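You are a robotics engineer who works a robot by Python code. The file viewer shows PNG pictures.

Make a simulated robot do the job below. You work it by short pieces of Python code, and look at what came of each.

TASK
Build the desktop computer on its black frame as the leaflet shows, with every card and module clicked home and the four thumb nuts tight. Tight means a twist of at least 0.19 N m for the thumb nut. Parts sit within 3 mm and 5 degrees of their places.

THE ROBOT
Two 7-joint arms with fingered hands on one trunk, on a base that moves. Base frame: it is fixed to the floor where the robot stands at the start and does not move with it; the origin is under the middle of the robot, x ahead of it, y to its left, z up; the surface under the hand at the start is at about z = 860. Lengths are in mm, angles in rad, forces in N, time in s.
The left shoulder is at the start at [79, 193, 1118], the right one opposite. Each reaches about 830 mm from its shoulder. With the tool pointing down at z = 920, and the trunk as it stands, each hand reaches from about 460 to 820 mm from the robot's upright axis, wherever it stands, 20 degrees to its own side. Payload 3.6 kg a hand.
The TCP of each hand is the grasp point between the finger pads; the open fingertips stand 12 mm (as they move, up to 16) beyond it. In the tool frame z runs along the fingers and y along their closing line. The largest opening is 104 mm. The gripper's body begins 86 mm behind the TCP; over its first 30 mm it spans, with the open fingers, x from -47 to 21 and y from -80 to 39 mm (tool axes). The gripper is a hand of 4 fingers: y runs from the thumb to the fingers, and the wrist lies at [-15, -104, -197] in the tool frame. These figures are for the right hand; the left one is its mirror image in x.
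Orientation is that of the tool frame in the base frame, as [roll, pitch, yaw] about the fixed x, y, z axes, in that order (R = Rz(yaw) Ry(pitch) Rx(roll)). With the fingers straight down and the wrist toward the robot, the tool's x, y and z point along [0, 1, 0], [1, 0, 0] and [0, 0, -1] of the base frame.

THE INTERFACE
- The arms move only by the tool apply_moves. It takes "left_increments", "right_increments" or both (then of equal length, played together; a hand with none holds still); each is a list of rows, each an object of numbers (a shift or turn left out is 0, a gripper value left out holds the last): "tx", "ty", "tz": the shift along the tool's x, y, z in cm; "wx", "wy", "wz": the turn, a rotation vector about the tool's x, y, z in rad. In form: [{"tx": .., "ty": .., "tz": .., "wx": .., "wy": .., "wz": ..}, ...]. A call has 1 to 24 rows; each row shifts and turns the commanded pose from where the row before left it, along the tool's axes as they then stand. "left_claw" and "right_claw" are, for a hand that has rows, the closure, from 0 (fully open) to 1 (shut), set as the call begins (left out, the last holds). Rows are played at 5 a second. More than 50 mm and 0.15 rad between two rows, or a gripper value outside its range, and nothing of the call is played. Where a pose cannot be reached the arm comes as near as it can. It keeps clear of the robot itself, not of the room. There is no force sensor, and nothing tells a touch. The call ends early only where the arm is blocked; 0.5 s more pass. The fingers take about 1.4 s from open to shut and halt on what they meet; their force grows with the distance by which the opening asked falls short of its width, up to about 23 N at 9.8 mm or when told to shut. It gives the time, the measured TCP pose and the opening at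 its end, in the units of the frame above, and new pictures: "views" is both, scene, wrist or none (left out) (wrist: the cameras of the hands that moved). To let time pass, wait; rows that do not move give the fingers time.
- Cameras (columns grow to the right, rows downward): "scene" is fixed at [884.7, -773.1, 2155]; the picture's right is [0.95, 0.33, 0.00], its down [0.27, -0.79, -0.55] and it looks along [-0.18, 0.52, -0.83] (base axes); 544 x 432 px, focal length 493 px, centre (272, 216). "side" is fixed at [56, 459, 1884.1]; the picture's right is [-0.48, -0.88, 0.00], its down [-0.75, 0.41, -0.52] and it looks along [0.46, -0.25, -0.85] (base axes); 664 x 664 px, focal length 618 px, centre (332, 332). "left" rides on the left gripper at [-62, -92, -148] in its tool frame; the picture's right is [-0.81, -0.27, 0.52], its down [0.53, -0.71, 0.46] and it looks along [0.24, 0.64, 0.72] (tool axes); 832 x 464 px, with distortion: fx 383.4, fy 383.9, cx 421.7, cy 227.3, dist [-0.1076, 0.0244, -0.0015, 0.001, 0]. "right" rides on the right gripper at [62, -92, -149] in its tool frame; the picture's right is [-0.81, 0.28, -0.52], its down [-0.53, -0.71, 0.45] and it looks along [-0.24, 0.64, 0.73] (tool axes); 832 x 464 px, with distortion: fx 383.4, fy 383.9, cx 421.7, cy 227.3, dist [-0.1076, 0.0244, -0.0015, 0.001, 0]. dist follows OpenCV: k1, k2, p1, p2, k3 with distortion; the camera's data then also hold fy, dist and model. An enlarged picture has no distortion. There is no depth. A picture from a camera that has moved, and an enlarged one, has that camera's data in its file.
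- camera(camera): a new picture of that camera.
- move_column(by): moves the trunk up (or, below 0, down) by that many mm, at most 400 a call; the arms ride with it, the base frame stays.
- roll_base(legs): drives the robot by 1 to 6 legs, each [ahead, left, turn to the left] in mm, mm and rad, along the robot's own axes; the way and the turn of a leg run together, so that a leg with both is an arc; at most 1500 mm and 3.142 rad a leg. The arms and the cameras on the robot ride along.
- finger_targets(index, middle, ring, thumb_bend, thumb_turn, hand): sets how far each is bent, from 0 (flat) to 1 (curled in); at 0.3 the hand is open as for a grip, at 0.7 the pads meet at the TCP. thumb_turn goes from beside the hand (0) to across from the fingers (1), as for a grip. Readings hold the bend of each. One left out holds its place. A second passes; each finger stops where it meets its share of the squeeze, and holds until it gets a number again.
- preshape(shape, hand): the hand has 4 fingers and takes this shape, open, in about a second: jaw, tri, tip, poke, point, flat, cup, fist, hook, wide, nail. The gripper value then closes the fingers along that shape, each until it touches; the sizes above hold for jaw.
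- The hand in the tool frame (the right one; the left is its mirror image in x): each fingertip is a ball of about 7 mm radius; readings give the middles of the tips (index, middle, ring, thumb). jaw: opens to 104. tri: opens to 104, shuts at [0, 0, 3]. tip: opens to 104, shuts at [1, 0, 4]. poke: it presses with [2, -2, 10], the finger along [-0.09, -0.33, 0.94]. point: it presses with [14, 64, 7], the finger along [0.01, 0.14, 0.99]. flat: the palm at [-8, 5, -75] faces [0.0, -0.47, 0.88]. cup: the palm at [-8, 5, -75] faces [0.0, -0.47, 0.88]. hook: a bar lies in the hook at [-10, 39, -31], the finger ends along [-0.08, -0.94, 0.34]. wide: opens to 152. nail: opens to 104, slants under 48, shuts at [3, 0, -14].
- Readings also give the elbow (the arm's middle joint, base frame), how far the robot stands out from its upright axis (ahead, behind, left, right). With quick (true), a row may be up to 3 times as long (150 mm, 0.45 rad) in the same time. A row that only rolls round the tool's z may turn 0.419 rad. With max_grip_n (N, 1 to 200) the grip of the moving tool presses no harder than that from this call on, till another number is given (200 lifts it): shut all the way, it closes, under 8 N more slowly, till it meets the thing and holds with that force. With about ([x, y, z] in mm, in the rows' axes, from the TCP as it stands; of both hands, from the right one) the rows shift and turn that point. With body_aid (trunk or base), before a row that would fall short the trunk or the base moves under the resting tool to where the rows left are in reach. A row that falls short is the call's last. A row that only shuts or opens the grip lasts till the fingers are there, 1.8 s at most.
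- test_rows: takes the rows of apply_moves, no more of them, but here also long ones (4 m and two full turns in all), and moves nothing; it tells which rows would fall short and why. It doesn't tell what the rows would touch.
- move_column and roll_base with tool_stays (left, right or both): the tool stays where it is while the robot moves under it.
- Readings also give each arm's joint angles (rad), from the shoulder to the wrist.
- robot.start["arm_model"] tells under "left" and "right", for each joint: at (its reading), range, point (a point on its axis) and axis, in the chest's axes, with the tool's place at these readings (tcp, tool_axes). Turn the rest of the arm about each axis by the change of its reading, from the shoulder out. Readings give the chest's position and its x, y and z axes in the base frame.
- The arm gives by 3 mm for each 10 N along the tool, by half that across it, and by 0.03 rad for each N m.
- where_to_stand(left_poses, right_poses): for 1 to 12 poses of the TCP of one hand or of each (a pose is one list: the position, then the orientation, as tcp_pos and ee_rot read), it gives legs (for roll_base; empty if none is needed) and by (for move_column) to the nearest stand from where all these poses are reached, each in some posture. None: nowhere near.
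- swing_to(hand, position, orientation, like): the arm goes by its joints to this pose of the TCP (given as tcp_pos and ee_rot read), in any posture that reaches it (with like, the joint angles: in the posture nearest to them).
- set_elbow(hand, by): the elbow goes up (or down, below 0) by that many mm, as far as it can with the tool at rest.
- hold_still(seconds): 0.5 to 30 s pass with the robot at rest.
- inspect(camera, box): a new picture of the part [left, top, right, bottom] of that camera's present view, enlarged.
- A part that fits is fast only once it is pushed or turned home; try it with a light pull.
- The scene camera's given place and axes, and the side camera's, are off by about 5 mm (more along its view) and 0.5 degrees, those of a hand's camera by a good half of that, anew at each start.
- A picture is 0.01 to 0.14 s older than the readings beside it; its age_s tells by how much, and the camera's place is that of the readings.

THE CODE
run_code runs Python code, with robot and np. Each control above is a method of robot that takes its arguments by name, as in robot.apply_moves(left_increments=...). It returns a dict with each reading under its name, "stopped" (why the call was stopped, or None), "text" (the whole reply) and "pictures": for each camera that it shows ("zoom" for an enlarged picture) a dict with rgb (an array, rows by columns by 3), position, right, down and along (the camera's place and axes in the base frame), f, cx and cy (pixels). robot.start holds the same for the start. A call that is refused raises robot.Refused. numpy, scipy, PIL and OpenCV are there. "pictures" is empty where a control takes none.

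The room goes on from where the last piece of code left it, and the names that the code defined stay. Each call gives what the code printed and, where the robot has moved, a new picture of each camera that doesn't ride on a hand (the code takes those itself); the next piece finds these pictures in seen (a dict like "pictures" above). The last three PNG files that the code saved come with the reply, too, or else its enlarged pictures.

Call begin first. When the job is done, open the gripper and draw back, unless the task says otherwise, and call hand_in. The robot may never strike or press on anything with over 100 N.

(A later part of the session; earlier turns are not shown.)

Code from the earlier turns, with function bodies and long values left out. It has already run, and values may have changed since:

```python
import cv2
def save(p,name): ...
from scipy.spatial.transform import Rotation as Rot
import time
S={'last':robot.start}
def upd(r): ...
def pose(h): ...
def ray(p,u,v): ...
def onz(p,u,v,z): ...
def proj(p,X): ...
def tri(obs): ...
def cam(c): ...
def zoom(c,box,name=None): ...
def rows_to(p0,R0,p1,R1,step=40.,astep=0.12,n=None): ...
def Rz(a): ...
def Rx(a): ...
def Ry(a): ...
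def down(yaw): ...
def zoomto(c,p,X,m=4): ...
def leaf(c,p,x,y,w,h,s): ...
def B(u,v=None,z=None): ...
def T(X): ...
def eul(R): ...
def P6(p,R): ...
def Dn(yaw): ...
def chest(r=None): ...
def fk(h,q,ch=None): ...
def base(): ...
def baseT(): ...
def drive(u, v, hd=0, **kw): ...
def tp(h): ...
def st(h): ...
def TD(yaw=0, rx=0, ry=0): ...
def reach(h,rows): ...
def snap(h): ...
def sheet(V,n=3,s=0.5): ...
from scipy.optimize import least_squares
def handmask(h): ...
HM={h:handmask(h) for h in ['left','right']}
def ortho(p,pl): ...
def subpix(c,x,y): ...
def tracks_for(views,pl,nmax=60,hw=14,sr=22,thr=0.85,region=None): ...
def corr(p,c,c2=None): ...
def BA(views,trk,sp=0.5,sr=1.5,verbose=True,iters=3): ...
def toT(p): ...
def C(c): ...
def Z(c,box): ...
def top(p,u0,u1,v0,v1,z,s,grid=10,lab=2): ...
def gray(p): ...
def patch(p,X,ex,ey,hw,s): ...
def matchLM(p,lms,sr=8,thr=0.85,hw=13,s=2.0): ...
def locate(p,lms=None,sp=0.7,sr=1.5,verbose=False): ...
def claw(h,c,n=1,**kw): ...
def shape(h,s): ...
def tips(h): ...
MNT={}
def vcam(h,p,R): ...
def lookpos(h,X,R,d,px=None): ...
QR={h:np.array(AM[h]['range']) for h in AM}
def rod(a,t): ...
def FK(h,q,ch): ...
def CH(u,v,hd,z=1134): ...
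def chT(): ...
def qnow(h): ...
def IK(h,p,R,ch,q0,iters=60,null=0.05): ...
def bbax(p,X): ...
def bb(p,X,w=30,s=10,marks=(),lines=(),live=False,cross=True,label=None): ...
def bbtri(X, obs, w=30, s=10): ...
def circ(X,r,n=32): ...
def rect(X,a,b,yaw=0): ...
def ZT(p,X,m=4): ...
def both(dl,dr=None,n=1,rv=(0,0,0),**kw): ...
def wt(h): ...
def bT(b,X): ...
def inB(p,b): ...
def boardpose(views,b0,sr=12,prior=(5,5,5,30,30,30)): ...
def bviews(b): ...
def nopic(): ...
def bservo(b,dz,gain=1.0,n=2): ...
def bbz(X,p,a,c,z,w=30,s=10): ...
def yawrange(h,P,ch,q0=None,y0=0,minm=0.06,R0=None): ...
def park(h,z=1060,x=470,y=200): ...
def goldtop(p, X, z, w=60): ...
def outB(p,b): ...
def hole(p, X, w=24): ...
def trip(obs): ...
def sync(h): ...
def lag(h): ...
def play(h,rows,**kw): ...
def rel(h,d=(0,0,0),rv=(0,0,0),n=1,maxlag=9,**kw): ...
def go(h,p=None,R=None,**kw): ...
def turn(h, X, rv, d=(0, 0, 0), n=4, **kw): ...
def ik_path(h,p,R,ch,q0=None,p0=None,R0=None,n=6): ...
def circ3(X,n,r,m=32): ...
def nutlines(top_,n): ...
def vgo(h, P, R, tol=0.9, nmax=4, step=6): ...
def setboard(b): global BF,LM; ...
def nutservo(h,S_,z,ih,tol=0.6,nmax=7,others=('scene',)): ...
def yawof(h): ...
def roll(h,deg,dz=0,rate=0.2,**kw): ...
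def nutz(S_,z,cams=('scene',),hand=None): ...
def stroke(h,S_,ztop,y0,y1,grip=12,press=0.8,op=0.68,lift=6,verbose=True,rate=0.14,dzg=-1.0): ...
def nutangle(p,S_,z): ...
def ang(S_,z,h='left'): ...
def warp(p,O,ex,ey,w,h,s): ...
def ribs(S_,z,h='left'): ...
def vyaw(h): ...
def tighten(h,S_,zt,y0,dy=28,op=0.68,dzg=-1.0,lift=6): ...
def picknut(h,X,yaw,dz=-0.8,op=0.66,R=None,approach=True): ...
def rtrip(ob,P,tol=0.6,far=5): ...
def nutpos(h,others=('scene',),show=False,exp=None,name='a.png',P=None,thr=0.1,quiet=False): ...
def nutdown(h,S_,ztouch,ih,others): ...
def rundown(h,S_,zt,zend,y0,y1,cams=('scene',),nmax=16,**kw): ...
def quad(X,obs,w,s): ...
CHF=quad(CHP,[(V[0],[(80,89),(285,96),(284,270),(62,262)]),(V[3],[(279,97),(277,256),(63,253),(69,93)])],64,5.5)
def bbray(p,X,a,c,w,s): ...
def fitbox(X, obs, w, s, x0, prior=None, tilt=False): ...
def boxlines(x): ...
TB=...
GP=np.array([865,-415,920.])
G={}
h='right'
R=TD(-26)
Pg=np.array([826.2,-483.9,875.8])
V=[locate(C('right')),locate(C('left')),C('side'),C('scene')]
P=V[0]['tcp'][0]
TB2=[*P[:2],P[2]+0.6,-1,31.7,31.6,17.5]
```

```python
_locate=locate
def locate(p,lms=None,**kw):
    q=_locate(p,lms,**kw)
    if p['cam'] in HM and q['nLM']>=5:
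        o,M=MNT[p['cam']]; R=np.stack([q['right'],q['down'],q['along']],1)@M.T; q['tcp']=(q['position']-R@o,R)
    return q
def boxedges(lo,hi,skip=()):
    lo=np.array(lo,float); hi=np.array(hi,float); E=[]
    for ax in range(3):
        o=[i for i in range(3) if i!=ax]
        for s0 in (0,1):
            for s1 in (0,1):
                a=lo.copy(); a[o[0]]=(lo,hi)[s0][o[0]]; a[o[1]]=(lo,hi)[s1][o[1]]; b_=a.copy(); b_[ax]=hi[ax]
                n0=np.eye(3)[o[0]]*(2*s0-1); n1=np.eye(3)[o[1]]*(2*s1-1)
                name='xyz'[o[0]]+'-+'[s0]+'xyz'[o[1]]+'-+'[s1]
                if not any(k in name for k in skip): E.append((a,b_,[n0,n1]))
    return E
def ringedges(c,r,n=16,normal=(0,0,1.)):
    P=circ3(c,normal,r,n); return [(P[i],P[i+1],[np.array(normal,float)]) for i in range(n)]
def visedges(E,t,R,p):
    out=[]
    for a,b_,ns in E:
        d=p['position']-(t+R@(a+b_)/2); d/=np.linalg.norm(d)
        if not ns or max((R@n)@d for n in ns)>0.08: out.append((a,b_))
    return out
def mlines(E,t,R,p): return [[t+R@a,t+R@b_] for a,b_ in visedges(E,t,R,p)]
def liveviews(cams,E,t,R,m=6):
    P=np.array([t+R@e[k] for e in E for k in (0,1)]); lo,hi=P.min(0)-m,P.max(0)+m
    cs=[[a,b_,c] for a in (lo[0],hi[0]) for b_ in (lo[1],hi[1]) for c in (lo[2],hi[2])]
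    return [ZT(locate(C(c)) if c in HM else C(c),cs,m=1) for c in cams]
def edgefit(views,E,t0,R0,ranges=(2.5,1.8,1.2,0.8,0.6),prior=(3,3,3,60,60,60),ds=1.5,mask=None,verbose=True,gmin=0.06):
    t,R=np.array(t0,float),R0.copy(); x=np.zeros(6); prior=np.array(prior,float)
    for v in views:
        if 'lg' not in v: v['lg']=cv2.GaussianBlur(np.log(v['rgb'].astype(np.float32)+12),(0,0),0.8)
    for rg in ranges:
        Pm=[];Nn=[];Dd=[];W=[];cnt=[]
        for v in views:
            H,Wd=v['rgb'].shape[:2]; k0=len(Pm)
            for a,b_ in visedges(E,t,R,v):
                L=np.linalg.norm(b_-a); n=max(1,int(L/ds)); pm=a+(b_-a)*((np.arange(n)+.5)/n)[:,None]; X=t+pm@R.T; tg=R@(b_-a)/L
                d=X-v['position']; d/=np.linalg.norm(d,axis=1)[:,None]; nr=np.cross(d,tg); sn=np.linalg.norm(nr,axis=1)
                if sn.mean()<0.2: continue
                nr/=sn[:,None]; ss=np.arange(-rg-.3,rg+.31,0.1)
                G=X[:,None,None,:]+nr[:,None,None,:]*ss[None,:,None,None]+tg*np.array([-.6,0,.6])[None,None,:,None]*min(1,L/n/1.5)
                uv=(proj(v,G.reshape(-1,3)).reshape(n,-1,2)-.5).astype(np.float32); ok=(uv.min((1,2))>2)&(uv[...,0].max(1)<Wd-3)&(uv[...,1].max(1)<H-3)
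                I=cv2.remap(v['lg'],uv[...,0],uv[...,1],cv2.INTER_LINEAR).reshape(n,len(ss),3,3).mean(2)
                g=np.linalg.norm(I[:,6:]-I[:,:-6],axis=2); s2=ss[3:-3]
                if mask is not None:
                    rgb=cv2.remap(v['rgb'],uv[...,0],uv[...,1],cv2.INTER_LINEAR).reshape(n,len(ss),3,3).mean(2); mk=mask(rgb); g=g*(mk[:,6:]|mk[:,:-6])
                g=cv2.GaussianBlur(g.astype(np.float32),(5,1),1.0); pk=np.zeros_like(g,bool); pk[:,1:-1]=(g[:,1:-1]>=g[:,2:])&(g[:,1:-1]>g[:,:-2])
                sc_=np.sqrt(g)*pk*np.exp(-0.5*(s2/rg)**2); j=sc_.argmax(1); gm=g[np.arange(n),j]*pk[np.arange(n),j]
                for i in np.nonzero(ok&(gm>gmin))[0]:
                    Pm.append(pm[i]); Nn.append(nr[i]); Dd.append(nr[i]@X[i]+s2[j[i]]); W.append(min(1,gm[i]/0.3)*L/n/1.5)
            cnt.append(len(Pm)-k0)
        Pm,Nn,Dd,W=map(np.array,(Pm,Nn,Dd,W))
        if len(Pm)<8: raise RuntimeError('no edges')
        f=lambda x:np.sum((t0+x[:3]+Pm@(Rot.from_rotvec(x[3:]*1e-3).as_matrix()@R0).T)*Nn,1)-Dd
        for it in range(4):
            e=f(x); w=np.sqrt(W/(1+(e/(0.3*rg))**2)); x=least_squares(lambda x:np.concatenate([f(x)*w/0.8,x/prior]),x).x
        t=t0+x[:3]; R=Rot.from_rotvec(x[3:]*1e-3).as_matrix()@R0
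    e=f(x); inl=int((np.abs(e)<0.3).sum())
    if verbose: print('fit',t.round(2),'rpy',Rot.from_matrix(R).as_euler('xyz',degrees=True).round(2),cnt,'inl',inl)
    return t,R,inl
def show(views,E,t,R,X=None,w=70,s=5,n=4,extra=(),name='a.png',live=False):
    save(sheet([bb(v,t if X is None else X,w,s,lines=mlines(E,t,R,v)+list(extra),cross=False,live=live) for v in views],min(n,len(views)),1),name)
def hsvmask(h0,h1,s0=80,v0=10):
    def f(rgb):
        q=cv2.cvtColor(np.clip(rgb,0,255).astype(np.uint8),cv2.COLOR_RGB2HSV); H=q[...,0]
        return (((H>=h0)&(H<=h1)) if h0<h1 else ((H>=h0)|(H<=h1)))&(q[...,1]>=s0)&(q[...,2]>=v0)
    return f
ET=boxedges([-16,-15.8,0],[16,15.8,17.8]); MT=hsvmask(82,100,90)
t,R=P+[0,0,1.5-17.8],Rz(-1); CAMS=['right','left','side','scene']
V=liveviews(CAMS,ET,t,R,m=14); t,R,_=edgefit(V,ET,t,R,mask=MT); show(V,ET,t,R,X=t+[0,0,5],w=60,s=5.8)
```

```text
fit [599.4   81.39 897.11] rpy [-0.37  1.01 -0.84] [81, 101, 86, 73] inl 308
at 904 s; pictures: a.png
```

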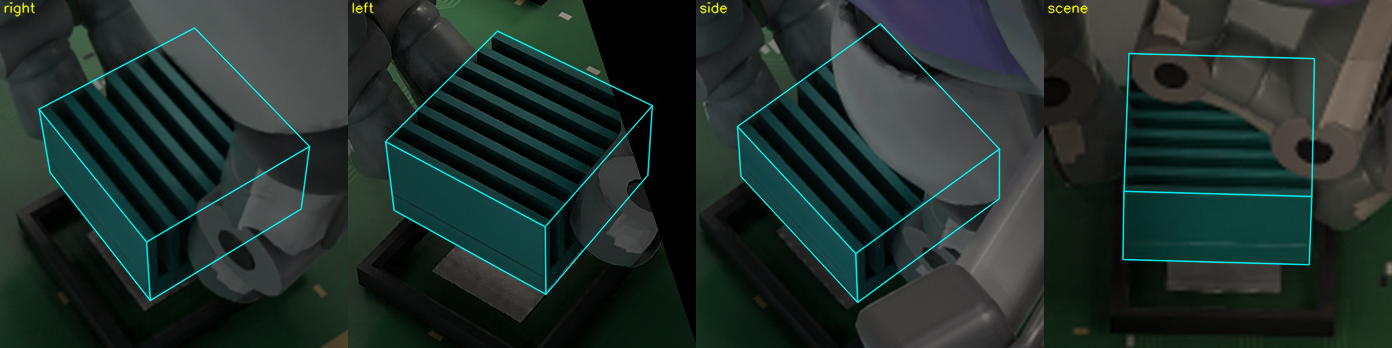

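```python
class Obj:
    def __init__(s,h,E,t,R,cams,mask=None,minl=40,prior=(2,2,2,30,30,30),ranges=(2,1.4,1,0.7,0.6),ds=1.5):
        s.h,s.E,s.t,s.R,s.cams,s.mask,s.minl,s.prior,s.ranges,s.ds=h,E,np.array(t,float),R,cams,mask,minl,prior,ranges,ds; s.grab()
    def hand(s): return locate(C(s.h))['tcp']
    def grab(s,hp=None):
        p,R=hp or s.hand(); s.rel=(R.T@(s.t-p),R.T@s.R)
    def look(s,held=True,verbose=True,**kw):
        if held:
            hp=s.hand(); t,R=hp[0]+hp[1]@s.rel[0],hp[1]@s.rel[1]
        else: t,R=s.t,s.R
        s.V=liveviews(s.cams,s.E,t,R,m=12); a=dict(mask=s.mask,prior=s.prior,ranges=s.ranges,ds=s.ds); a.update(kw)
        t2,R2,inl=edgefit(s.V,s.E,t,R,verbose=False,**a)
        if verbose: print('obj',t2.round(2),'rpy',Rot.from_matrix(R2).as_euler('xyz',degrees=True).round(2),'inl',inl,'slip',(t2-t).round(1),'lag',lag(s.h).round(1))
        if inl<s.minl or np.linalg.norm(t2-t)>5: raise RuntimeError('bad fit')
        s.t,s.R=t2,R2
        if held: s.grab(hp)
        return s.t
    def err(s,t,R): return np.array(t,float)-s.t,Rot.from_matrix(R@s.R.T).as_rotvec()
    def move(s,d,rv=(0,0,0),maxlag=9,n=None):
        d=np.array(d,float); L=lag(s.h)
        if np.linalg.norm(L)>maxlag and d@L<0: raise RuntimeError('guard: lag %s'%L.round(1))
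        turn(s.h,s.t,rv,d,n=n or 1+int(max(np.linalg.norm(d)/5,np.linalg.norm(rv)/0.04)),check=False)
    def servo(s,t,R,tol=0.5,ztol=1.2,atol=0.6,nmax=8,rw=(1,1,1),maxstep=16):
        for i in range(nmax):
            d,rv=s.err(t,R); rv=rv*rw
            if i>0 and np.abs(d[:2]/tol).max()<1 and abs(d[2])<ztol and np.degrees(np.abs(rv).max())<atol: break
            if np.linalg.norm(d)>maxstep: raise RuntimeError('far')
            g=1 if i==0 else 0.7; s.move(d*g,rv*g); s.look()
        sync(s.h)
    def lower(s,t,R,step=2.0,nmax=6,stoplag=3.0,g=0.5,ztol=0.3):
        for i in range(nmax):
            d,rv=s.err(t,R)
            if -d[2]<ztol: break
            s.move([*np.clip(g*d[:2],-.7,.7),-min(step,-d[2]+0.8)],np.clip(rv*0.4,-.006,.006)); s.look()
            if lag(s.h)[2]>stoplag: print('resistance'); break
    def show(s,dz=5,w=60,sc=5.8,n=4,X=None,**kw): show(s.V,s.E,s.t,s.R,X=s.t+[0,0,dz] if X is None else X,w=w,s=sc,n=n,**kw)
YBD=-0.95; RB=Rz(YBD)
o=Obj('right',ET,t,R,CAMS,MT)
o.servo([600.52,84.0,885.6],RB); o.lower([600.52,84.0,879.8],RB); o.show()
```

```text
obj [599.07  83.06 885.52] rpy [ 0.6   0.34 -0.78] inl 319 slip [ 0.1  0.1 -0.2] lag [-1.3 -1.3 -0. ]
obj [600.34  83.82 886.03] rpy [ 1.14 -0.15 -1.31] inl 283 slip [ 0.2  0.  -0.2] lag [-0.6 -1.6  1.1]
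obj [600.6   83.74 886.69] rpy [ 1.3  -0.17 -1.06] inl 283 slip [-0.6  0.3  0.6] lag [-0.6 -1.3  2.2]
obj [600.77  83.19 885.43] rpy [ 0.3   0.31 -0.79] inl 278 slip [ 0.4 -0.1 -0.1] lag [-2.  -2.   1.5]
obj [599.95  84.03 885.29] rpy [-0.54 -0.4  -0.69] inl 299 slip [ 0.2 -0.1 -0.2] lag [-1.3 -1.9  1. ]
obj [599.57  84.55 885.5 ] rpy [ 0.48 -0.26 -0.53] inl 276 slip [-0.   0.1 -0. ] lag [-1.9 -1.7  0.9]
obj [600.27  85.08 885.25] rpy [ 0.58  0.07 -1.02] inl 274 slip [-0.3  0.2  0.1] lag [-1.  -0.1  0.5]
obj [600.35  84.97 885.69] rpy [ 2.7  -0.26 -0.45] inl 239 slip [-0.   0.5  0.5] lag [-0.8 -1.6  0.3]
obj [600.45  84.33 883.81] rpy [ 1.2   0.04 -0.77] inl 213 slip [ 0.1 -0.2  0.1] lag [-1.9  0.7  0. ]
obj [600.56  83.76 882.1 ] rpy [ 0.72  0.12 -1.04] inl 223 slip [0.  0.1 0.1] lag [-1.7  1.4  0.8]
obj [600.63  83.88 881.77] rpy [-0.35  0.08 -0.97] inl 190 slip [-0.1 -0.2  0.5] lag [-0.8  1.1  2.5]
obj [600.55  83.02 882.09] rpy [-1.98 -0.48 -1.04] inl 203 slip [-0.4 -0.9  0.7] lag [-0.4  1.   4. ]
resistance
at 911 s; pictures: scene, side, a.png
```

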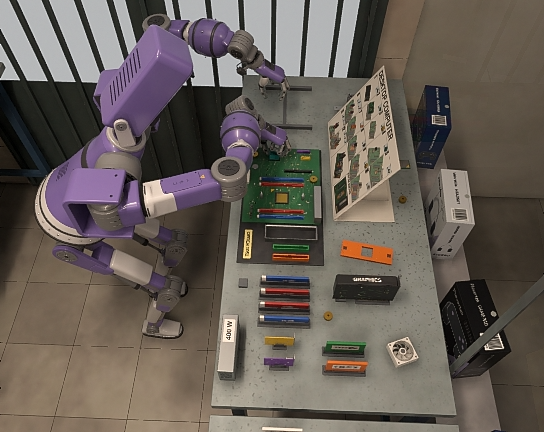

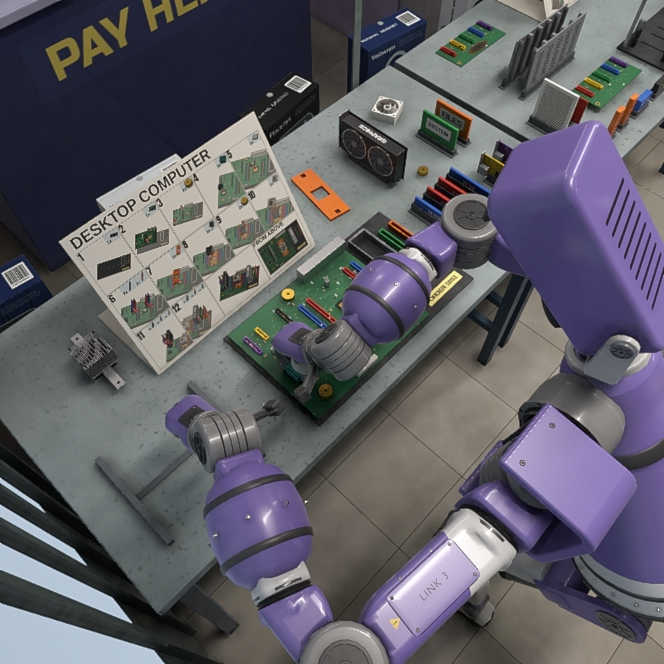

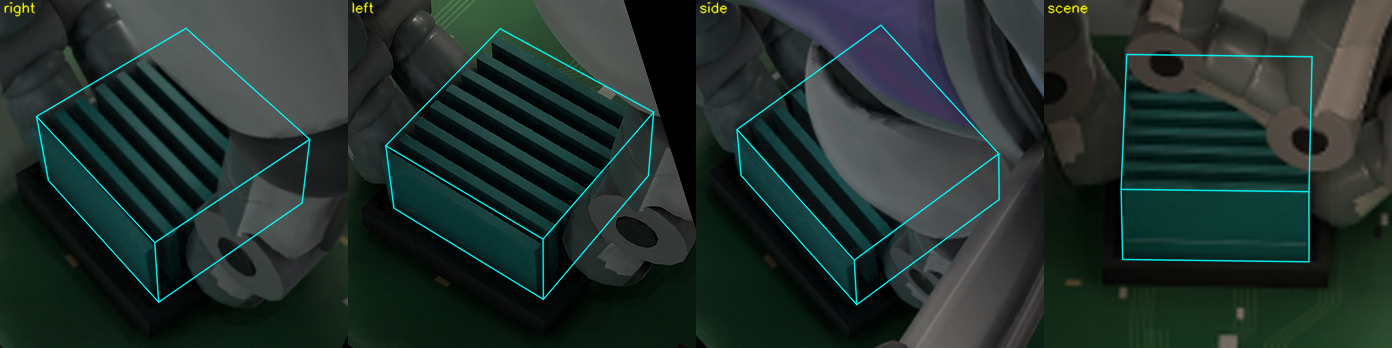

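```python
rel('right',(0,0,1.5)); claw('right',0.58); rel('right',(0,0,30),n=3); go('right',(560,-40,970),TD(-10))
ET2=boxedges([-16,-15.8,7],[16,15.8,17.8],skip=('z-',))
t,R=np.array([600.52,84.0,880]),RB; V=liveviews(CAMS,ET2,t,R,m=14); t,R,_=edgefit(V,ET2,t,R,mask=MT); show(V,ET2,t,R,X=t+[0,0,5],w=60,s=5.8)
```

```text
fit [600.18  84.31 879.7 ] rpy [ 1.12  1.05 -1.14] [83, 72, 74, 39] inl 236
at 915 s; pictures: scene, side, a.png
```

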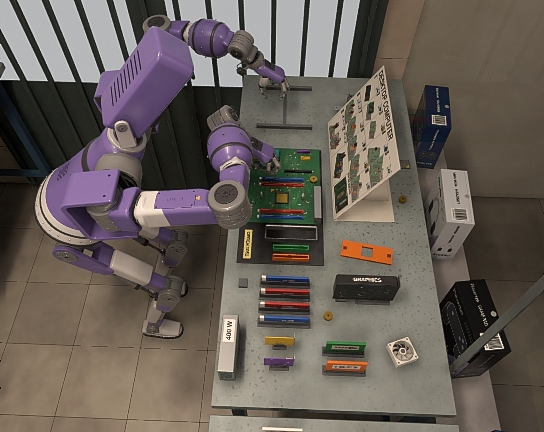

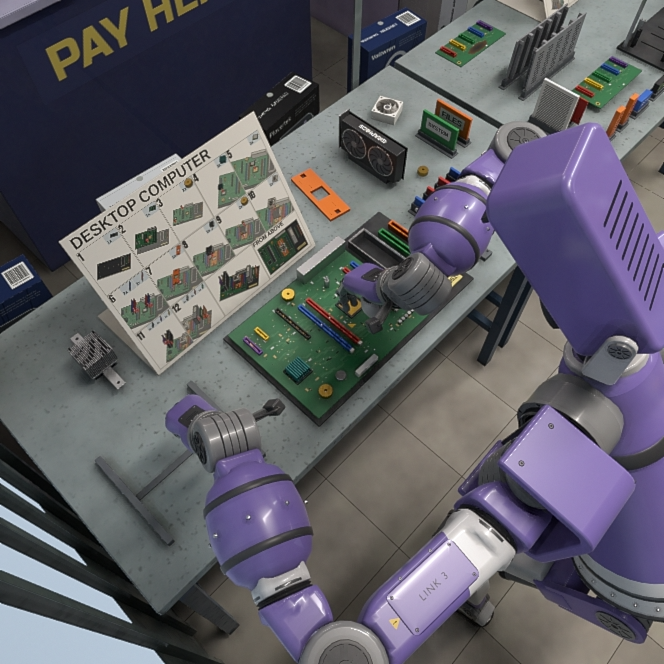

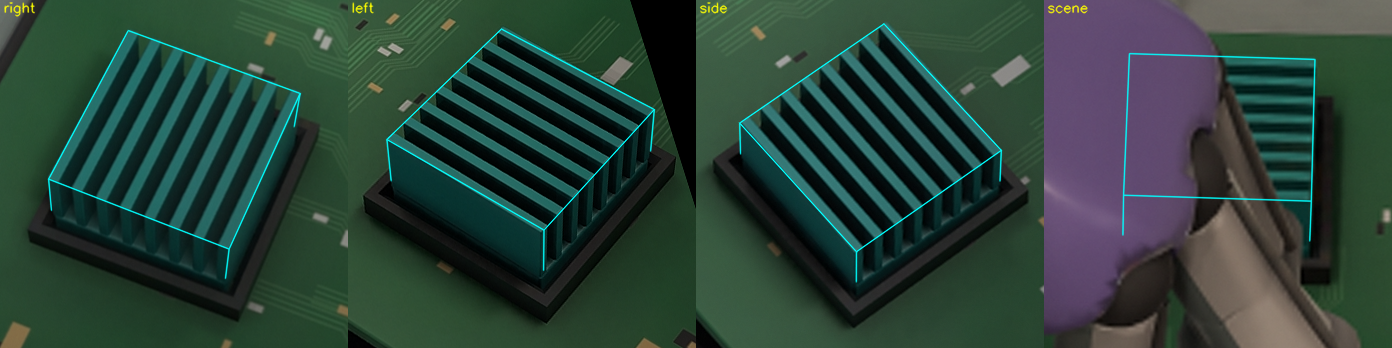

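```python
go('left',(600,200,1080),TD(0)); go('right',(620,-60,1080),TD(20))
(u0,v0),hd=baseT(); p=Z('scene',[0,80,280,360])
im=warp(p,(u0-400,v0,1500),(1,0,0),(0,0,-1),900,1500,0.5).copy()
for u in range(-400,501,100): cv2.line(im,(int((u+400)*.5),0),(int((u+400)*.5),750),(255,255,0) if u==0 else (120,120,0),1); cv2.putText(im,str(u),(int((u+400)*.5)+2,12),0,0.4,(255,255,0),1)
for z in range(0,1501,100): cv2.line(im,(0,int((1500-z)*.5)),(450,int((1500-z)*.5)),(120,120,0),1); cv2.putText(im,str(z),(2,int((1500-z)*.5)-2),0,0.4,(255,255,0),1)
sd=C('side'); sc2=C('scene')
tl=[[935,255,1125],[932,-165,1125],[786,-165,865],[786,258,865]]
save(np.hstack([im,sheet([bb(v,X,50,3.75,live=True)[:187,:187] for X in tl for v in (sd,sc2)],2,1)[:748].repeat(1,0).tolist()+[[[0,0,0]]*374]*2]).astype(np.uint8),'a.png')
```

```text
at 918 s; pictures: scene, side, a.png
```

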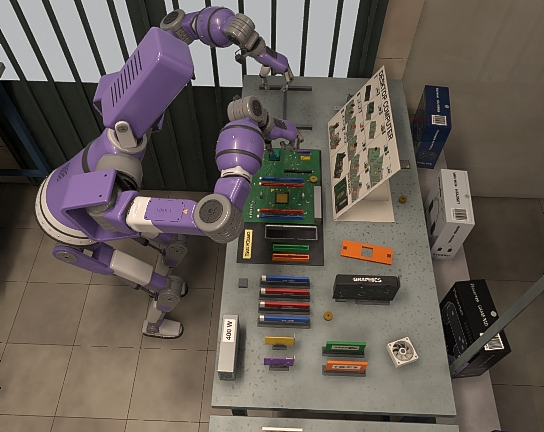

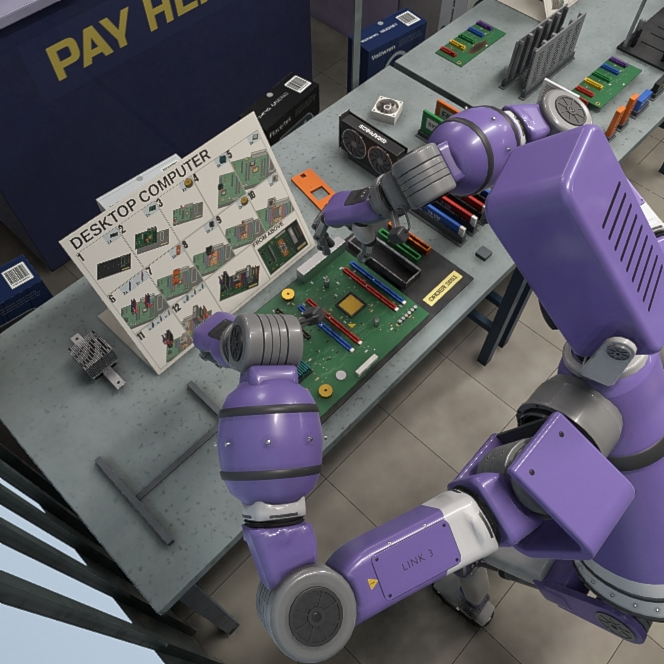

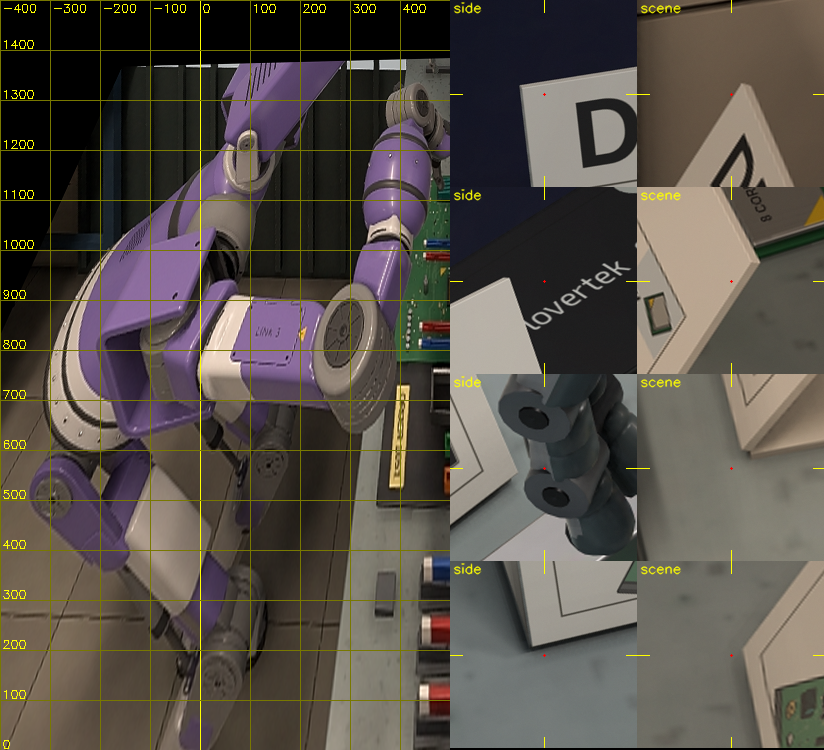

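```python
print(bbtri(tl[0],[(sd,70,85),(sc2,104,83)],50,3.75),bbtri(tl[1],[(sd,57,91),(sc2,115,74)],50,3.75),bbtri(tl[3],[(sd,81,86),(sc2,106,86)],50,3.75))
HAND_R=[((-15,-104,-197),52),((-15,-80,-165),42),((-15,-55,-135),40),((-13,-30,-115),38),((-12,-5,-100),34),((-28,15,-88),20),((2,15,-88),20),((-28,35,-78),14),((-10,35,-78),14),((8,35,-78),14),((0,-32,-72),24),((0,-38,-48),14),((62,-93,-149),24),((30,-98,-170),16)]
def spheres(h,q,ch,half=25):
    P,R,pts,axs=FK(h,q,ch); m=np.array([1 if h=='right' else -1,1,1]); out=[]
    for f in np.linspace(0.1,0.85,5): out.append((pts[2]+(pts[3]-pts[2])*f,52))
    out+=[(pts[3],64),((pts[3]+pts[4])/2,48)]
    for f,r in [(0.1,50),(0.3,64),(0.45,65),(0.6,58),(0.8,42)]: out.append((pts[4]+(pts[5]-pts[4])*f,r))
    out+=[(P+R@(np.array(c)*m),r) for c,r in HAND_R]
    out+=[(P+R@(np.array(c)*m),r) for c,r in [((0,half+27,-30),10),((0,half+16,-9),9),((0,-half-6,-13),9),((0,-half-8,-32),11),((-10,30,-32),10),((-26,28,-38),10),((-10,2,-30),9),((-26,0,-38),9)]]
    return np.array([c for c,_ in out]),np.array([r for _,r in out],float)
ims=[]
for v in (sd,sc2):
    im=v['rgb'].copy()
    for h in ['left','right']:
        for c,r in zip(*spheres(h,qnow(h),chT())):
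            uv=proj(v,c); cv2.circle(im,tuple(int(a) for a in uv),int(r*v['f']/((c-v['position'])@v['along'])),(0,255,255),1,cv2.LINE_AA)
    ims.append(im)
CP=np.array([1040,68,863.]); z=ZT(sc2,[CP+[a,b_,0] for a in(-40,40) for b_ in(-40,40)])
save(np.hstack([ims[0],cv2.resize(ims[1][:300,100:340],(531,664)),cv2.resize(top(z,1000,1080,30,110,863,5),(400,400)).tolist()+[[[0,0,0]]*400]*264]).astype(np.uint8),'a.png')
```

```text
(array([ 939.54,  260.22, 1124.32]), [0.55, 0.55]) (array([ 940.4 , -159.2 , 1123.48]), [0.08, 0.08]) (array([789.57, 260.63, 864.68]), [0.14, 0.14])
at 918 s; pictures: a.png
```

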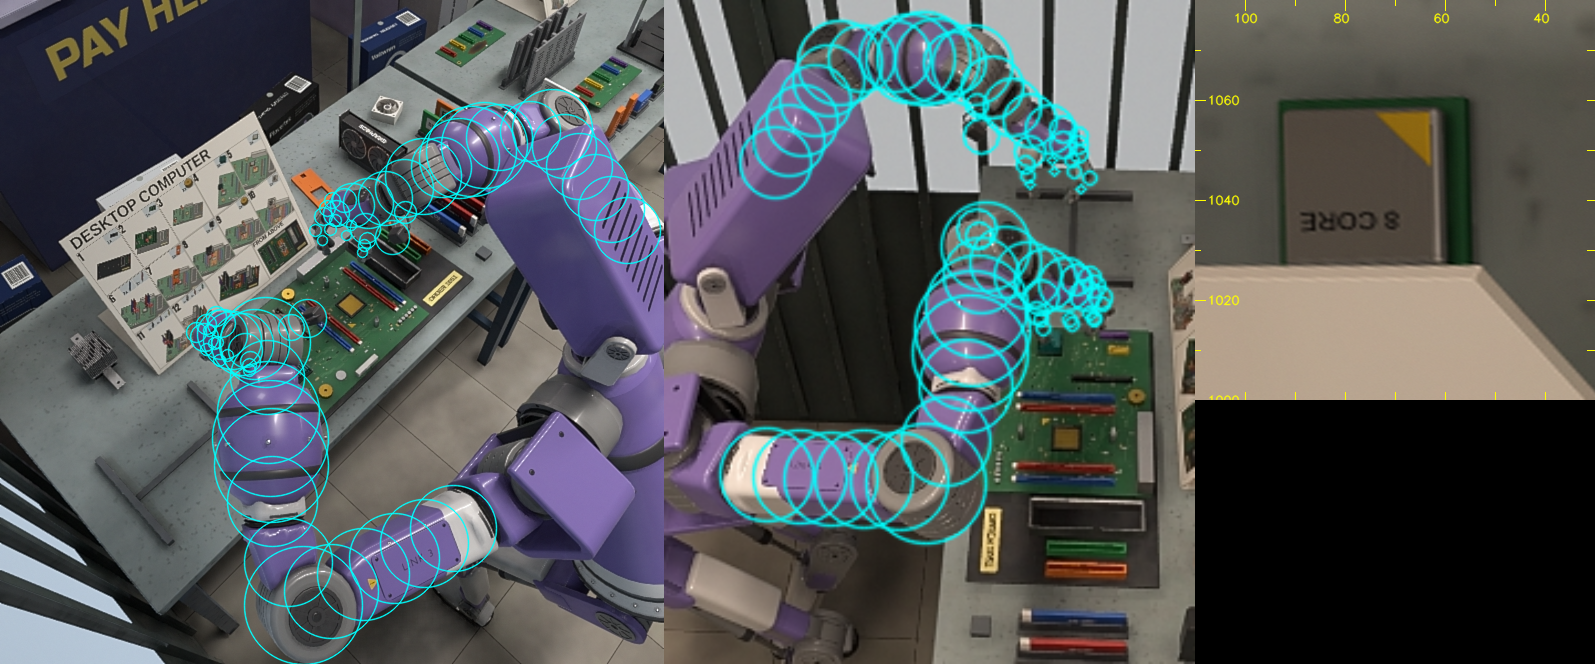

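```python
print('boxes',tri([(sd,22,258),(sc2,449,87)]),tri([(sd,176,153),(sc2,467,170)]))
print('plate',onz(sc2,395,222,861),'table far',onz(sc2,402,79,859),onz(sc2,457,415,859),'near',onz(sc2,243,76,859),onz(sc2,212,407,859))
def sdbox(Xs,lo,hi):
    d=np.maximum(np.array(lo)-Xs,Xs-np.array(hi)); return np.linalg.norm(np.maximum(d,0),axis=1)+np.minimum(d.max(1),0)
def sdpoly(Xs,poly,v0,v1):
    P=Xs[:,[0,2]]; poly=np.array(poly,float); dm=np.full(len(P),1e9); ins=np.ones(len(P),bool)
    for a,b_ in zip(poly,np.roll(poly,-1,0)):
        e=b_-a; t=np.clip((P-a)@e/(e@e),0,1); dm=np.minimum(dm,np.linalg.norm(P-a-t[:,None]*e,axis=1)); ins&=(e[0]*(P[:,1]-a[1])-e[1]*(P[:,0]-a[0]))<=0
    d2=np.where(ins,-dm,dm); dv=np.maximum(v0-Xs[:,1],Xs[:,1]-v1)
    return np.hypot(np.maximum(d2,0),np.maximum(dv,0))+np.minimum(np.maximum(d2,dv),0)
OBS=dict(panel=lambda X:sdpoly(X,[(787,860),(940,1125),(945,1122),(793,858)],-160,261),prop=lambda X:sdpoly(X,[(790,859),(925,1090),(965,859)],-70,170),
 table=lambda X:sdbox(X,(447,-725,829),(1088,520,859)),sink=lambda X:sdbox(X,(862,288,859),(932,352,918)),gpu=lambda X:sdbox(X,(773,-432,859),(946,-395,970)),fence=lambda X:575-X[:,1],
 parts=lambda X:sdbox(X,(470,-650,859),(860,-370,945)),board=lambda X:sdbox(X,(495,-330,859),(755,135,912)))
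def clear(h,q,ch,half=25,skip=(),det=False):
    c,r=spheres(h,q,ch,half); d={k:(f(c)-r) for k,f in OBS.items() if k not in skip}
    if 'table' in d: d['table']=d['table']+12
    k=min(d,key=lambda k:d[k].min()); return (float(d[k].min()),k,int(d[k].argmin())) if det else float(d[k].min())
def nullwalk(h,p,R,ch,q0,ds=0.15,n=14):
    q,e,m,_=IK(h,p,R,ch,q0,35)
    if e>2: return []
    out=[q]; lo,hi=QR[h].T
    for sg in (1,-1):
        qq=q.copy(); prev=None
        for i in range(n):
            P,Rr,pts,axs=FK(h,qq,ch); J=np.vstack([np.cross(axs,P-pts).T/300,axs.T]); nv=np.linalg.svd(J)[2][-1]
            nv=nv*(sg if prev is None else np.sign(nv@prev)); prev=nv
            qq,e,m,_=IK(h,p,R,ch,qq+ds*nv,3,null=0)
            if e>3 or m<0.02: break
            out.append(qq)
    return out
def best_post(h,p,R,ch,q0,**kw):
    Q=nullwalk(h,np.array(p,float),R,ch,q0)
    if not Q: return -999,None
    lo,hi=QR[h].T; sc_=[clear(h,q,ch,**kw)-(30 if min((q-lo).min(),(hi-q).min())<0.08 else 0) for q in Q]; i=int(np.argmax(sc_)); return sc_[i],Q[i]
CP=np.array([1041.5,73.5,870.]); res=[]; t0=time.time()
Q0={'left':np.array([2.1,0.6,-1.6,1.0,1.5,-0.9,0.3]),'right':np.array([2.1,0.6,-1.6,1.0,-1.7,0.9,-2.6])}
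for h,bases,sg in [('right',[(370,v,hd) for v in (-420,-300,-180) for hd in (25,50)],1),('left',[(370,v,hd) for v in (60,150,230) for hd in (-10,-35)],-1)]:
    for bp in bases:
        for zc in (1060,1200):
            ch=CH(*bp,zc)
            for yaw in (0,25,45,65,90):
                for tl_ in (0,25,45,60):
                    R=down(sg*yaw)@Ry(sg*tl_)
                    if (R@[0,0,-1])[0]>0.05: R=down(sg*yaw)@Ry(-sg*tl_) if yaw>=90 else R
                    c,q=best_post(h,CP,R,ch,Q0[h])
                    if q is not None: res.append((round(c),h,bp,zc,sg*yaw,tl_,(R@[0,0,-1]).round(2),clear(h,q,ch,det=True)[1:],q.round(2)))
res.sort(key=lambda r:-r[0]); print(time.time()-t0,len(res))
for r in res[:14]: print(*r)
nopic()
```

```text
boxes (array([1167.358,  303.782,  966.508]), [40.81149627050845, 40.811496270508705]) (array([1151.664,  -71.617,  983.222]), [37.23189194879369, 37.231891948794])
plate [ 983.547 -158.732  861.   ] table far [1088.821  507.611  859.   ] [1072.19  -729.632  859.   ] near [470.328 506.336 859.   ] [ 458.923 -724.672  859.   ]
27.661267280578613 287
22 left (370, 150, -35) 1060 -65 25 [0.38 0.18 0.91] ('table', 27) [ 1.87  1.06 -1.07  1.19  1.98 -1.28 -0.35]
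22 left (370, 230, -35) 1060 -65 25 [0.38 0.18 0.91] ('table', 27) [ 2.27  0.9  -1.75  1.1   2.31 -1.03 -0.39]
21 left (370, 230, -35) 1060 -45 25 [0.3  0.3  0.91] ('prop', 24) [ 1.87  1.01 -1.11  1.42  1.64 -1.01  0.27]
20 right (370, -300, 50) 1060 25 45 [ 0.3  -0.64  0.71] ('table', 27) [ 2.36  0.98 -2.01  1.38 -1.52  0.33 -1.99]
20 right (370, -300, 50) 1060 45 25 [ 0.3  -0.3   0.91] ('panel', 8) [ 1.95  0.83 -1.15  1.13 -1.67  0.97 -2.7 ]
20 right (370, -180, 50) 1060 45 25 [ 0.3  -0.3   0.91] ('board', 2) [ 1.44  1.02 -0.45  1.46 -1.81  1.21 -2.76]
20 left (370, 60, -35) 1060 -45 45 [0.5  0.5  0.71] ('panel', 8) [ 1.63  1.33 -1.01  1.21  2.37 -1.16 -0.27]
20 left (370, 150, -10) 1060 -45 45 [0.5  0.5  0.71] ('table', 27) [ 2.06  0.38 -1.45  0.69  2.36 -1.13 -0.27]
20 left (370, 150, -35) 1060 -25 45 [0.3  0.64 0.71] ('table', 27) [ 2.47  1.36 -2.06  1.62  2.24 -0.49  0.27]
20 left (370, 150, -35) 1060 -45 45 [0.5  0.5  0.71] ('table', 27) [ 2.44  1.17 -2.12  1.26  2.77 -0.86 -0.38]
20 left (370, 230, -10) 1060 -25 45 [0.3  0.64 0.71] ('table', 27) [ 2.14  0.43 -1.66  1.13  2.07 -0.57  0.42]
20 left (370, 230, -10) 1060 -45 45 [0.5  0.5  0.71] ('sink', 8) [ 2.04  0.11 -1.24  0.42  2.14 -1.17 -0.26]
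20 left (370, 230, -35) 1060 -25 45 [0.3  0.64 0.71] ('table', 27) [ 2.51  1.14 -2.17  1.59  2.18 -0.34  0.47]
20 left (370, 230, -35) 1060 -45 45 [0.5  0.5  0.71] ('table', 27) [ 2.34  1.01 -2.    1.22  2.71 -0.76 -0.26]
at 918 s; pictures: none, as the robot has not moved
```

```python
a=Z('side',[0,240,70,310]); b_=Z('scene',[405,75,475,145]); c_=Z('side',[85,135,195,215]); d_=Z('scene',[420,160,490,235])
BX=[a,b_,c_,d_]; print([v['rgb'].shape for v in BX])
save(np.hstack([cv2.resize(v['rgb'],None,fx=0.6,fy=0.6)[:250].tolist()+[] for v in BX]).astype(np.uint8),'a.png')
OBS['table']=lambda X:sdbox(X,(462,-725,829),(1088,510,859)); OBS['prop']=lambda X:sdpoly(X,[(790,859),(925,1090),(975,859)],-70,170)
res=[]; t0=time.time(); h='right'
for bp in [(380,v,hd) for v in (-340,-270,-200,-130) for hd in (45,60,75)]:
    for zc in (1050,1130):
        ch=CH(*bp,zc)
        for yaw,tl_ in [(0,55),(10,50),(15,45),(15,55),(25,40),(65,15),(65,25),(75,15),(75,25),(75,35),(90,15),(90,30)]:
            R=down(yaw)@Ry(tl_); c,q=best_post(h,CP,R,ch,Q0[h])
            if q is not None: res.append((round(c),bp,zc,yaw,tl_,clear(h,q,ch,det=True,skip=('table',)),q.round(2)))
res.sort(key=lambda r:-r[0]); print(time.time()-t0,len(res)); seen_=set()
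for r in res:
    if r[3:5] not in seen_: seen_.add(r[3:5]); print(*r)
```

```text
[(664, 664, 3), (432, 544, 3), (664, 664, 3), (432, 544, 3)]
11.383019208908081 112
13 (380, -340, 45) 1050 25 40 (13.465502720832362, 'prop', 24) [ 2.22  0.73 -1.71  1.22 -1.7   0.56 -1.95]
6 (380, -340, 45) 1050 15 55 (6.179710618198925, 'prop', 12) [ 2.27  0.79 -1.92  1.38 -2.3   0.31 -1.03]
-8 (380, -340, 45) 1050 15 45 (-7.593098022411965, 'prop', 12) [ 2.52  0.65 -2.28  1.35 -2.06  0.32 -1.09]
-14 (380, -340, 45) 1050 10 50 (-14.28583753682745, 'prop', 12) [ 2.42  0.72 -2.11  1.42 -2.37  0.43 -0.81]
-35 (380, -340, 45) 1050 0 55 (-35.4425058140339, 'prop', 13) [ 2.5   0.66 -2.27  1.52 -2.7   0.58 -0.23]
at 918 s; pictures: a.png
```

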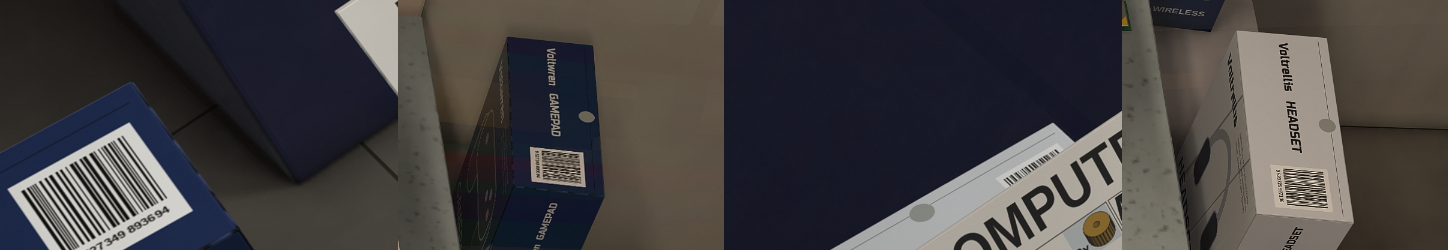

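```python
print(tri([(BX[0],133/.6,82/.6),(BX[1],206/.6,194/.6)]),tri([(BX[2],198/.6,212/.6),(BX[3],205/.6,125/.6)]),tri([(BX[2],331/.6,124/.6),(BX[3],231/.6,222/.6)]))
QB=np.array([2.1,0.8,-1.4,1.1,1.9,-1.0,-0.4])
for h,sg,bases in [('right',1,[(380,v,hd) for v in (-300,-230,-160,-90) for hd in (35,50,65)]),('left',-1,[(380,v,hd) for v in (100,170,230) for hd in (-20,-35,-50)])]:
    res=[]
    for bp in bases:
        for zc in (1050,1130):
            ch=CH(*bp,zc)
            for yaw,tl_ in [(10,50),(15,45),(25,40),(65,15),(65,25),(75,15),(75,25),(75,35),(82,20),(82,30),(90,15),(90,30)]:
                R=down(sg*yaw)@Ry(sg*tl_); c,q=best_post(h,CP,R,ch,QB)
                if q is not None: res.append((round(c),bp,zc,yaw,tl_,clear(h,q,ch,det=True,skip=('table',)),q.round(2)))
    res.sort(key=lambda r:-r[0]); seen_=set(); print(h)
    for r in res:
        if r[3:5] not in seen_: seen_.add(r[3:5]); print(*r)
```

```text
(array([1243.983,  272.291,  840.918]), [0.5339318615031475, 0.5339318615030526]) (array([1240.907,  -36.203,  839.766]), [0.34168610899738655, 0.34168610899736324]) (array([1242.838, -146.232,  838.653]), [0.4142894485261988, 0.4142894485258259])
right
23 (380, -300, 50) 1050 75 15 (26.155081257390847, 'panel', 8) [ 2.08  0.66 -1.17  0.78  1.72 -1.21 -0.32]
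22 (380, -300, 50) 1050 65 25 (24.73784249001781, 'panel', 8) [ 2.29  0.73 -1.78  0.81  2.29 -0.97 -0.24]
22 (380, -300, 65) 1050 75 25 (22.866871378472013, 'panel', 6) [ 2.52  1.07 -2.19  0.88  2.62 -1.04 -0.54]
22 (380, -300, 65) 1050 82 20 (22.706569935301857, 'panel', 6) [ 2.26  1.07 -1.65  0.83  2.23 -1.19 -0.54]
20 (380, -300, 50) 1050 65 15 (19.867218960350435, 'prop', 24) [ 1.93  0.69 -0.91  0.98  1.4  -1.22 -0.03]
17 (380, -230, 65) 1050 90 15 (16.736693836370122, 'panel', 5) [ 2.23  1.28 -1.56  1.05  2.15 -1.25 -0.65]
16 (380, -230, 65) 1050 75 35 (15.959779859651007, 'panel', 5) [ 1.91  1.25 -1.17  0.9   2.24 -1.32 -0.43]
13 (380, -300, 50) 1050 25 40 (13.465506558796505, 'prop', 24) [ 2.25  1.01 -1.73  1.45  1.37 -0.56  1.25]
0 (380, -230, 65) 1050 82 30 (-0.3893484824549276, 'panel', 5) [ 2.05  1.21 -1.33  0.84  2.24 -1.38 -0.56]
-8 (380, -300, 35) 1050 15 45 (-7.593117416250159, 'prop', 12) [ 2.42  0.53 -2.1   1.3   1.2  -0.35  1.83]
-14 (380, -300, 35) 1050 10 50 (-14.285835290610152, 'prop', 12) [ 2.41  0.55 -2.11  1.37  0.82 -0.37  2.29]
-34 (380, -160, 65) 1050 90 30 (-34.18698092287311, 'panel', 4) [ 1.76  1.28 -0.88  0.84  2.1  -1.61 -0.69]
left
23 (380, 170, -50) 1050 90 15 (22.94161150822005, 'panel', 6) [ 1.96  1.38 -1.22  1.25  2.13 -1.4  -0.77]
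23 (380, 230, -35) 1050 75 15 (27.21917910309371, 'panel', 8) [ 2.05  0.89 -1.26  1.2   1.89 -1.22 -0.38]
22 (380, 170, -20) 1050 65 25 (21.851984467332926, 'panel', 8) [ 2.04  0.58 -1.21  0.95  1.94 -1.29 -0.36]
22 (380, 170, -35) 1050 75 25 (24.195940458829284, 'panel', 8) [ 2.36  0.98 -1.85  1.08  2.45 -1.21 -0.64]
22 (380, 170, -35) 1050 82 20 (24.575615052825526, 'panel', 8) [ 2.26  0.97 -1.65  1.07  2.29 -1.29 -0.7 ]
22 (380, 230, -50) 1050 82 30 (22.79893278673353, 'panel', 5) [ 2.4   1.17 -1.94  0.99  2.54 -1.34 -0.73]
21 (380, 230, -35) 1050 75 35 (20.60751232135908, 'panel', 5) [ 2.16  0.74 -1.55  0.73  2.4  -1.4  -0.59]
20 (380, 230, -35) 1050 65 15 (19.86276696261823, 'prop', 24) [ 2.07  0.96 -1.31  1.34  1.81 -1.1  -0.14]
13 (380, 170, -20) 1050 25 40 (13.466730258334032, 'prop', 24) [ 2.02  0.91 -1.39  1.51  1.7  -0.71  0.65]
3 (380, 100, -20) 1050 15 45 (2.6537203657374207, 'prop', 24) [ 1.98  1.13 -1.41  1.67  1.67 -0.59  0.79]
-3 (380, 100, -20) 1050 10 50 (-3.270272869121822, 'prop', 24) [ 1.97  1.17 -1.44  1.73  1.59 -0.47  0.97]
-6 (380, 230, -50) 1050 90 30 (-6.488187219620677, 'panel', 5) [ 2.15  1.09 -1.51  0.82  2.34 -1.56 -0.79]
at 918 s; pictures: none, as the robot has not moved
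```

```python
def cl(h,half=25,skip=()):
    r=clear(h,qnow(h),chT(),half,skip,det=True); return (round(r[0]),)+r[1:]
park('right',z=1080,y=230); park('left',z=1080,y=200)
drive(110,-117,-35); r=drive(200,170,-35); sync('left'); sync('right'); print(cl('left'),cl('right'))
go('left',(690,250,1080),TD(-50)); print(cl('left')); go('left',(750,390,1060),TD(-60)); st('left'); print(cl('left'))
r=upd(robot.move_column(by=-60)); sync('left'); sync('right'); st('left'); st('right'); print(cl('left'),cl('right'),r['chest position'])
save(C('left'),'a.png')
```

```text
base (array([ 109.092, -115.357]), np.float64(-35.188733853924695)) None
base (array([196.629, 163.438]), np.float64(-35.36062119246394)) None
(111, 'fence', 5) (141, 'parts', 27)
STOPPED stopped in row 4 (left hand): the arm was blocked; the commanded pose is now the measured one
Traceback (most recent call last):
  File "code87", line 6, in <module>
    go('left',(690,250,1080),TD(-50)); print(cl('left')); go('left',(750,390,1060),TD(-60)); st('left'); print(cl('left'))
    ~~^^^^^^^^^^^^^^^^^^^^^^^^^^^^^^^
  File "code44", line 29, in go
    r=_go(h,p,R,**kw); sync(h); return r
  File "code13", line 22, in go
    r=play(h,rows,**kw)
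  File "code44", line 12, in play
    if r['stopped']: print('STOPPED',r['stopped']); sync(h); raise RuntimeError('stopped: '+str(r['stopped']))
                                                             ^^^^^^^^^^^^^^^^^^^^^^^^^^^^^^^^^^^^^^^^^^^^^^^^^
RuntimeError: stopped: stopped in row 4 (left hand): the arm was blocked; the commanded pose is now the measured one
at 928 s; pictures: scene, side
```

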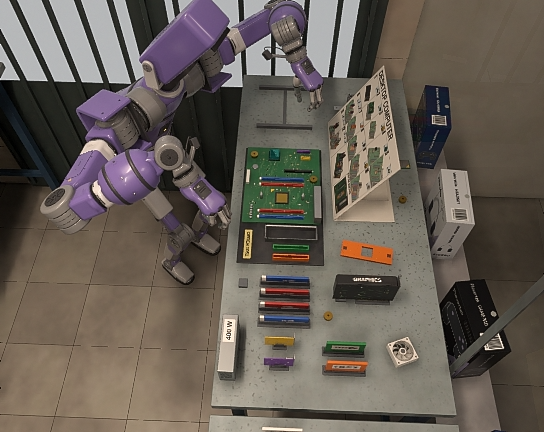

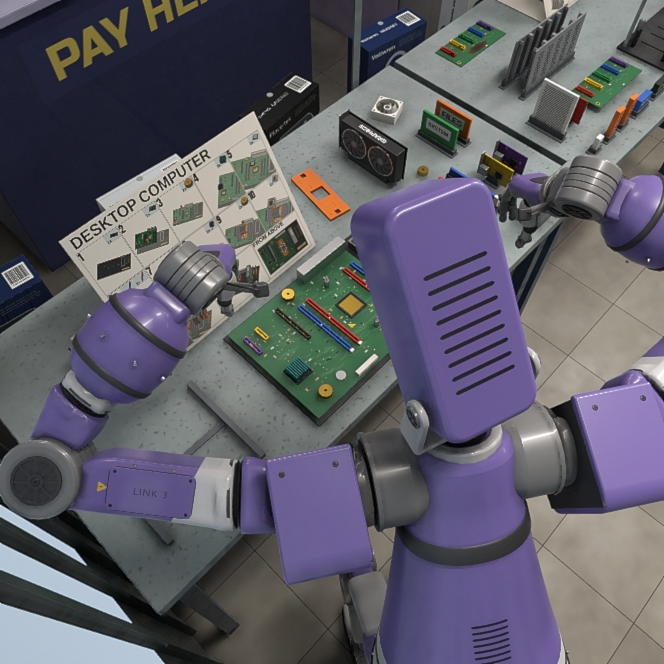

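```python
print(S['last']['text'][:200]); st('left'); print(cl('left'),FK('left',qnow('left'),chT())[2].round(0))
a=Z('scene',[200,0,340,110]); b_=Z('side',[0,380,200,600])
save(np.hstack([a['rgb'],cv2.resize(b_['rgb'],(432,432))]),'a.png')
```

```text
clock: 928.3
left_tcp_pos: [618.1, 339.0, 1080.0]
left_ee_rot: [3.136, 0.003, 1.14]
left_width: 35.2
left_shape: tri
left_bend: [0.57, 0.57, 0.95, 0.56, 1.0]
left_fingertips: [[-9.3, 23.7, 4.5], [9.0,
left uvz [ 692.6  131.4 1080. ] rpy [ -0.2  -0.3 -42.7] w 35.2 q [ 2.44  1.38 -1.31  2.29  1.54 -1.5   0.79] elb [ 610.  476. 1157.]
(32, 'fence', 5) [[ 333.  223. 1123.]
 [ 373.  279. 1123.]
 [ 439.  344. 1128.]
 [ 611.  479. 1157.]
 [ 634.  397. 1203.]
 [ 626.  216. 1277.]
 [ 650.  193. 1233.]]
at 928 s; pictures: a.png
```

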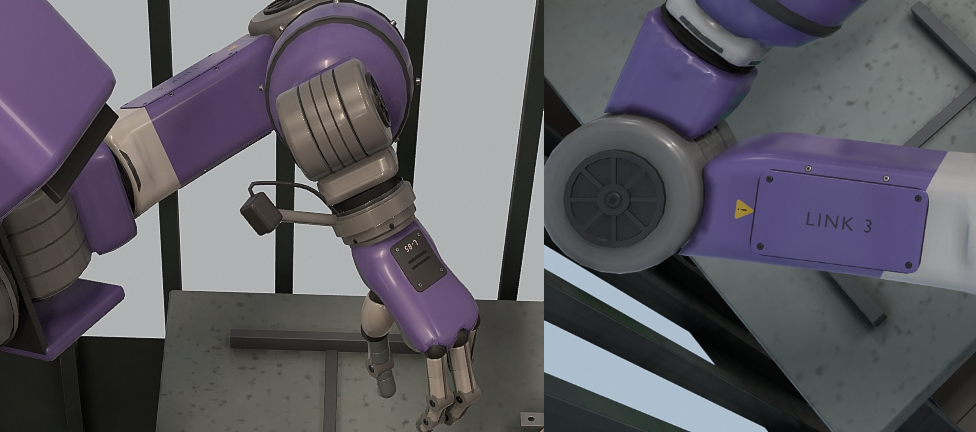

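```python
OBS['fence']=lambda X:555-X[:,1]
def simpath(h,p,R,n=8,half=25,skip=(),ch=None,q=None):
    ch=ch or chT(); q=qnow(h) if q is None else q; p0,R0=FK(h,q,ch)[:2]; rv=Rot.from_matrix(R0.T@R).as_rotvec(); out=[]
    for i in range(1,n+1):
        q,e,m,pts=IK(h,p0+(np.array(p,float)-p0)*i/n,R0@Rot.from_rotvec(rv*i/n).as_matrix(),ch,q,14,null=0.02); out.append(clear(h,q,ch,half,skip,det=True)+(e,m))
    return out,q
def sgo(h,p,R=None,need=15,seg=60,aseg=0.25,half=25,skip=(),step=30,verbose=False):
    # go in short pieces; each piece is first simulated from the real joint angles
    p=np.array(p,float); R=tp(h)[1] if R is None else R
    out,_=simpath(h,p,R,half=half,skip=skip); c0=cl(h,half,skip)[0]; w=min(out,key=lambda o:o[0])
    if w[0]<min(need,c0-1)-10: raise RuntimeError('path too tight %s'%(w,))
    for k in range(40):
        p0,R0=tp(h); rv=Rot.from_matrix(R0.T@R).as_rotvec(); n=int(np.ceil(max(np.linalg.norm(p-p0)/seg,np.linalg.norm(rv)/aseg,1e-3)))
        p1,R1=p0+(p-p0)/n,R0@Rot.from_rotvec(rv/n).as_matrix(); c0=cl(h,half,skip)[0]
        out,_=simpath(h,p1,R1,2,half,skip); w=min(out,key=lambda o:o[0])
        if w[0]<min(need,c0-1): raise RuntimeError('next piece too tight %s'%(w,))
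        go(h,p1,R1,step=step,astep=0.1)
        if verbose: print(tp(h)[0].round(0),cl(h,half,skip),qnow(h).round(2))
        if n==1: break
    return cl(h,half,skip)
def park(h,z=1060,x=470,y=200):
    (u,v),hd=baseT(); s=1 if h=='left' else -1
    return sgo(h,np.array([u,v,0])+Rz(hd)@[x,s*y,z],TD(hd),seg=120,aseg=0.5,need=20,step=40)
def drive_ok(u,v,hd,need=20,skip=()):
    (u0,v0),h0=baseT(); cp,cR=chT(); worst=(999,)
    for f,g in [(f,0) for f in np.linspace(0,1,8)]+[(1,g) for g in np.linspace(0,1,8)]:
        Q=Rz((hd-h0)*g); o0=np.array([u0,v0,0]); o=o0+f*np.array([u-u0,v-v0,0]); ch=(o+Q@(cp-o0),Q@cR)
        for h in ('left','right'): worst=min(worst,clear(h,qnow(h),ch,det=True,skip=skip)+(h,))
    return worst
def sdrive(u,v,hd=0,need=20,skip=()):
    w=drive_ok(u,v,hd,skip=skip)
    if w[0]<need: raise RuntimeError('drive too tight %s'%(w,))
    r=drive(u,v,hd); sync('left'); sync('right'); return r
print(park('left',z=1080,y=170))
sdrive(150,-120,-35); sdrive(150,-330,0); print(cl('left'),cl('right'))
```

```text
(116, 'fence', 5)
base (array([ 148.962, -118.533]), np.float64(-34.95955073587237)) None
base (array([ 147.665, -330.928]), np.float64(-0.6393788075360582)) None
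(166, 'board', 27) (133, 'parts', 27)
at 937 s; pictures: scene, side
```

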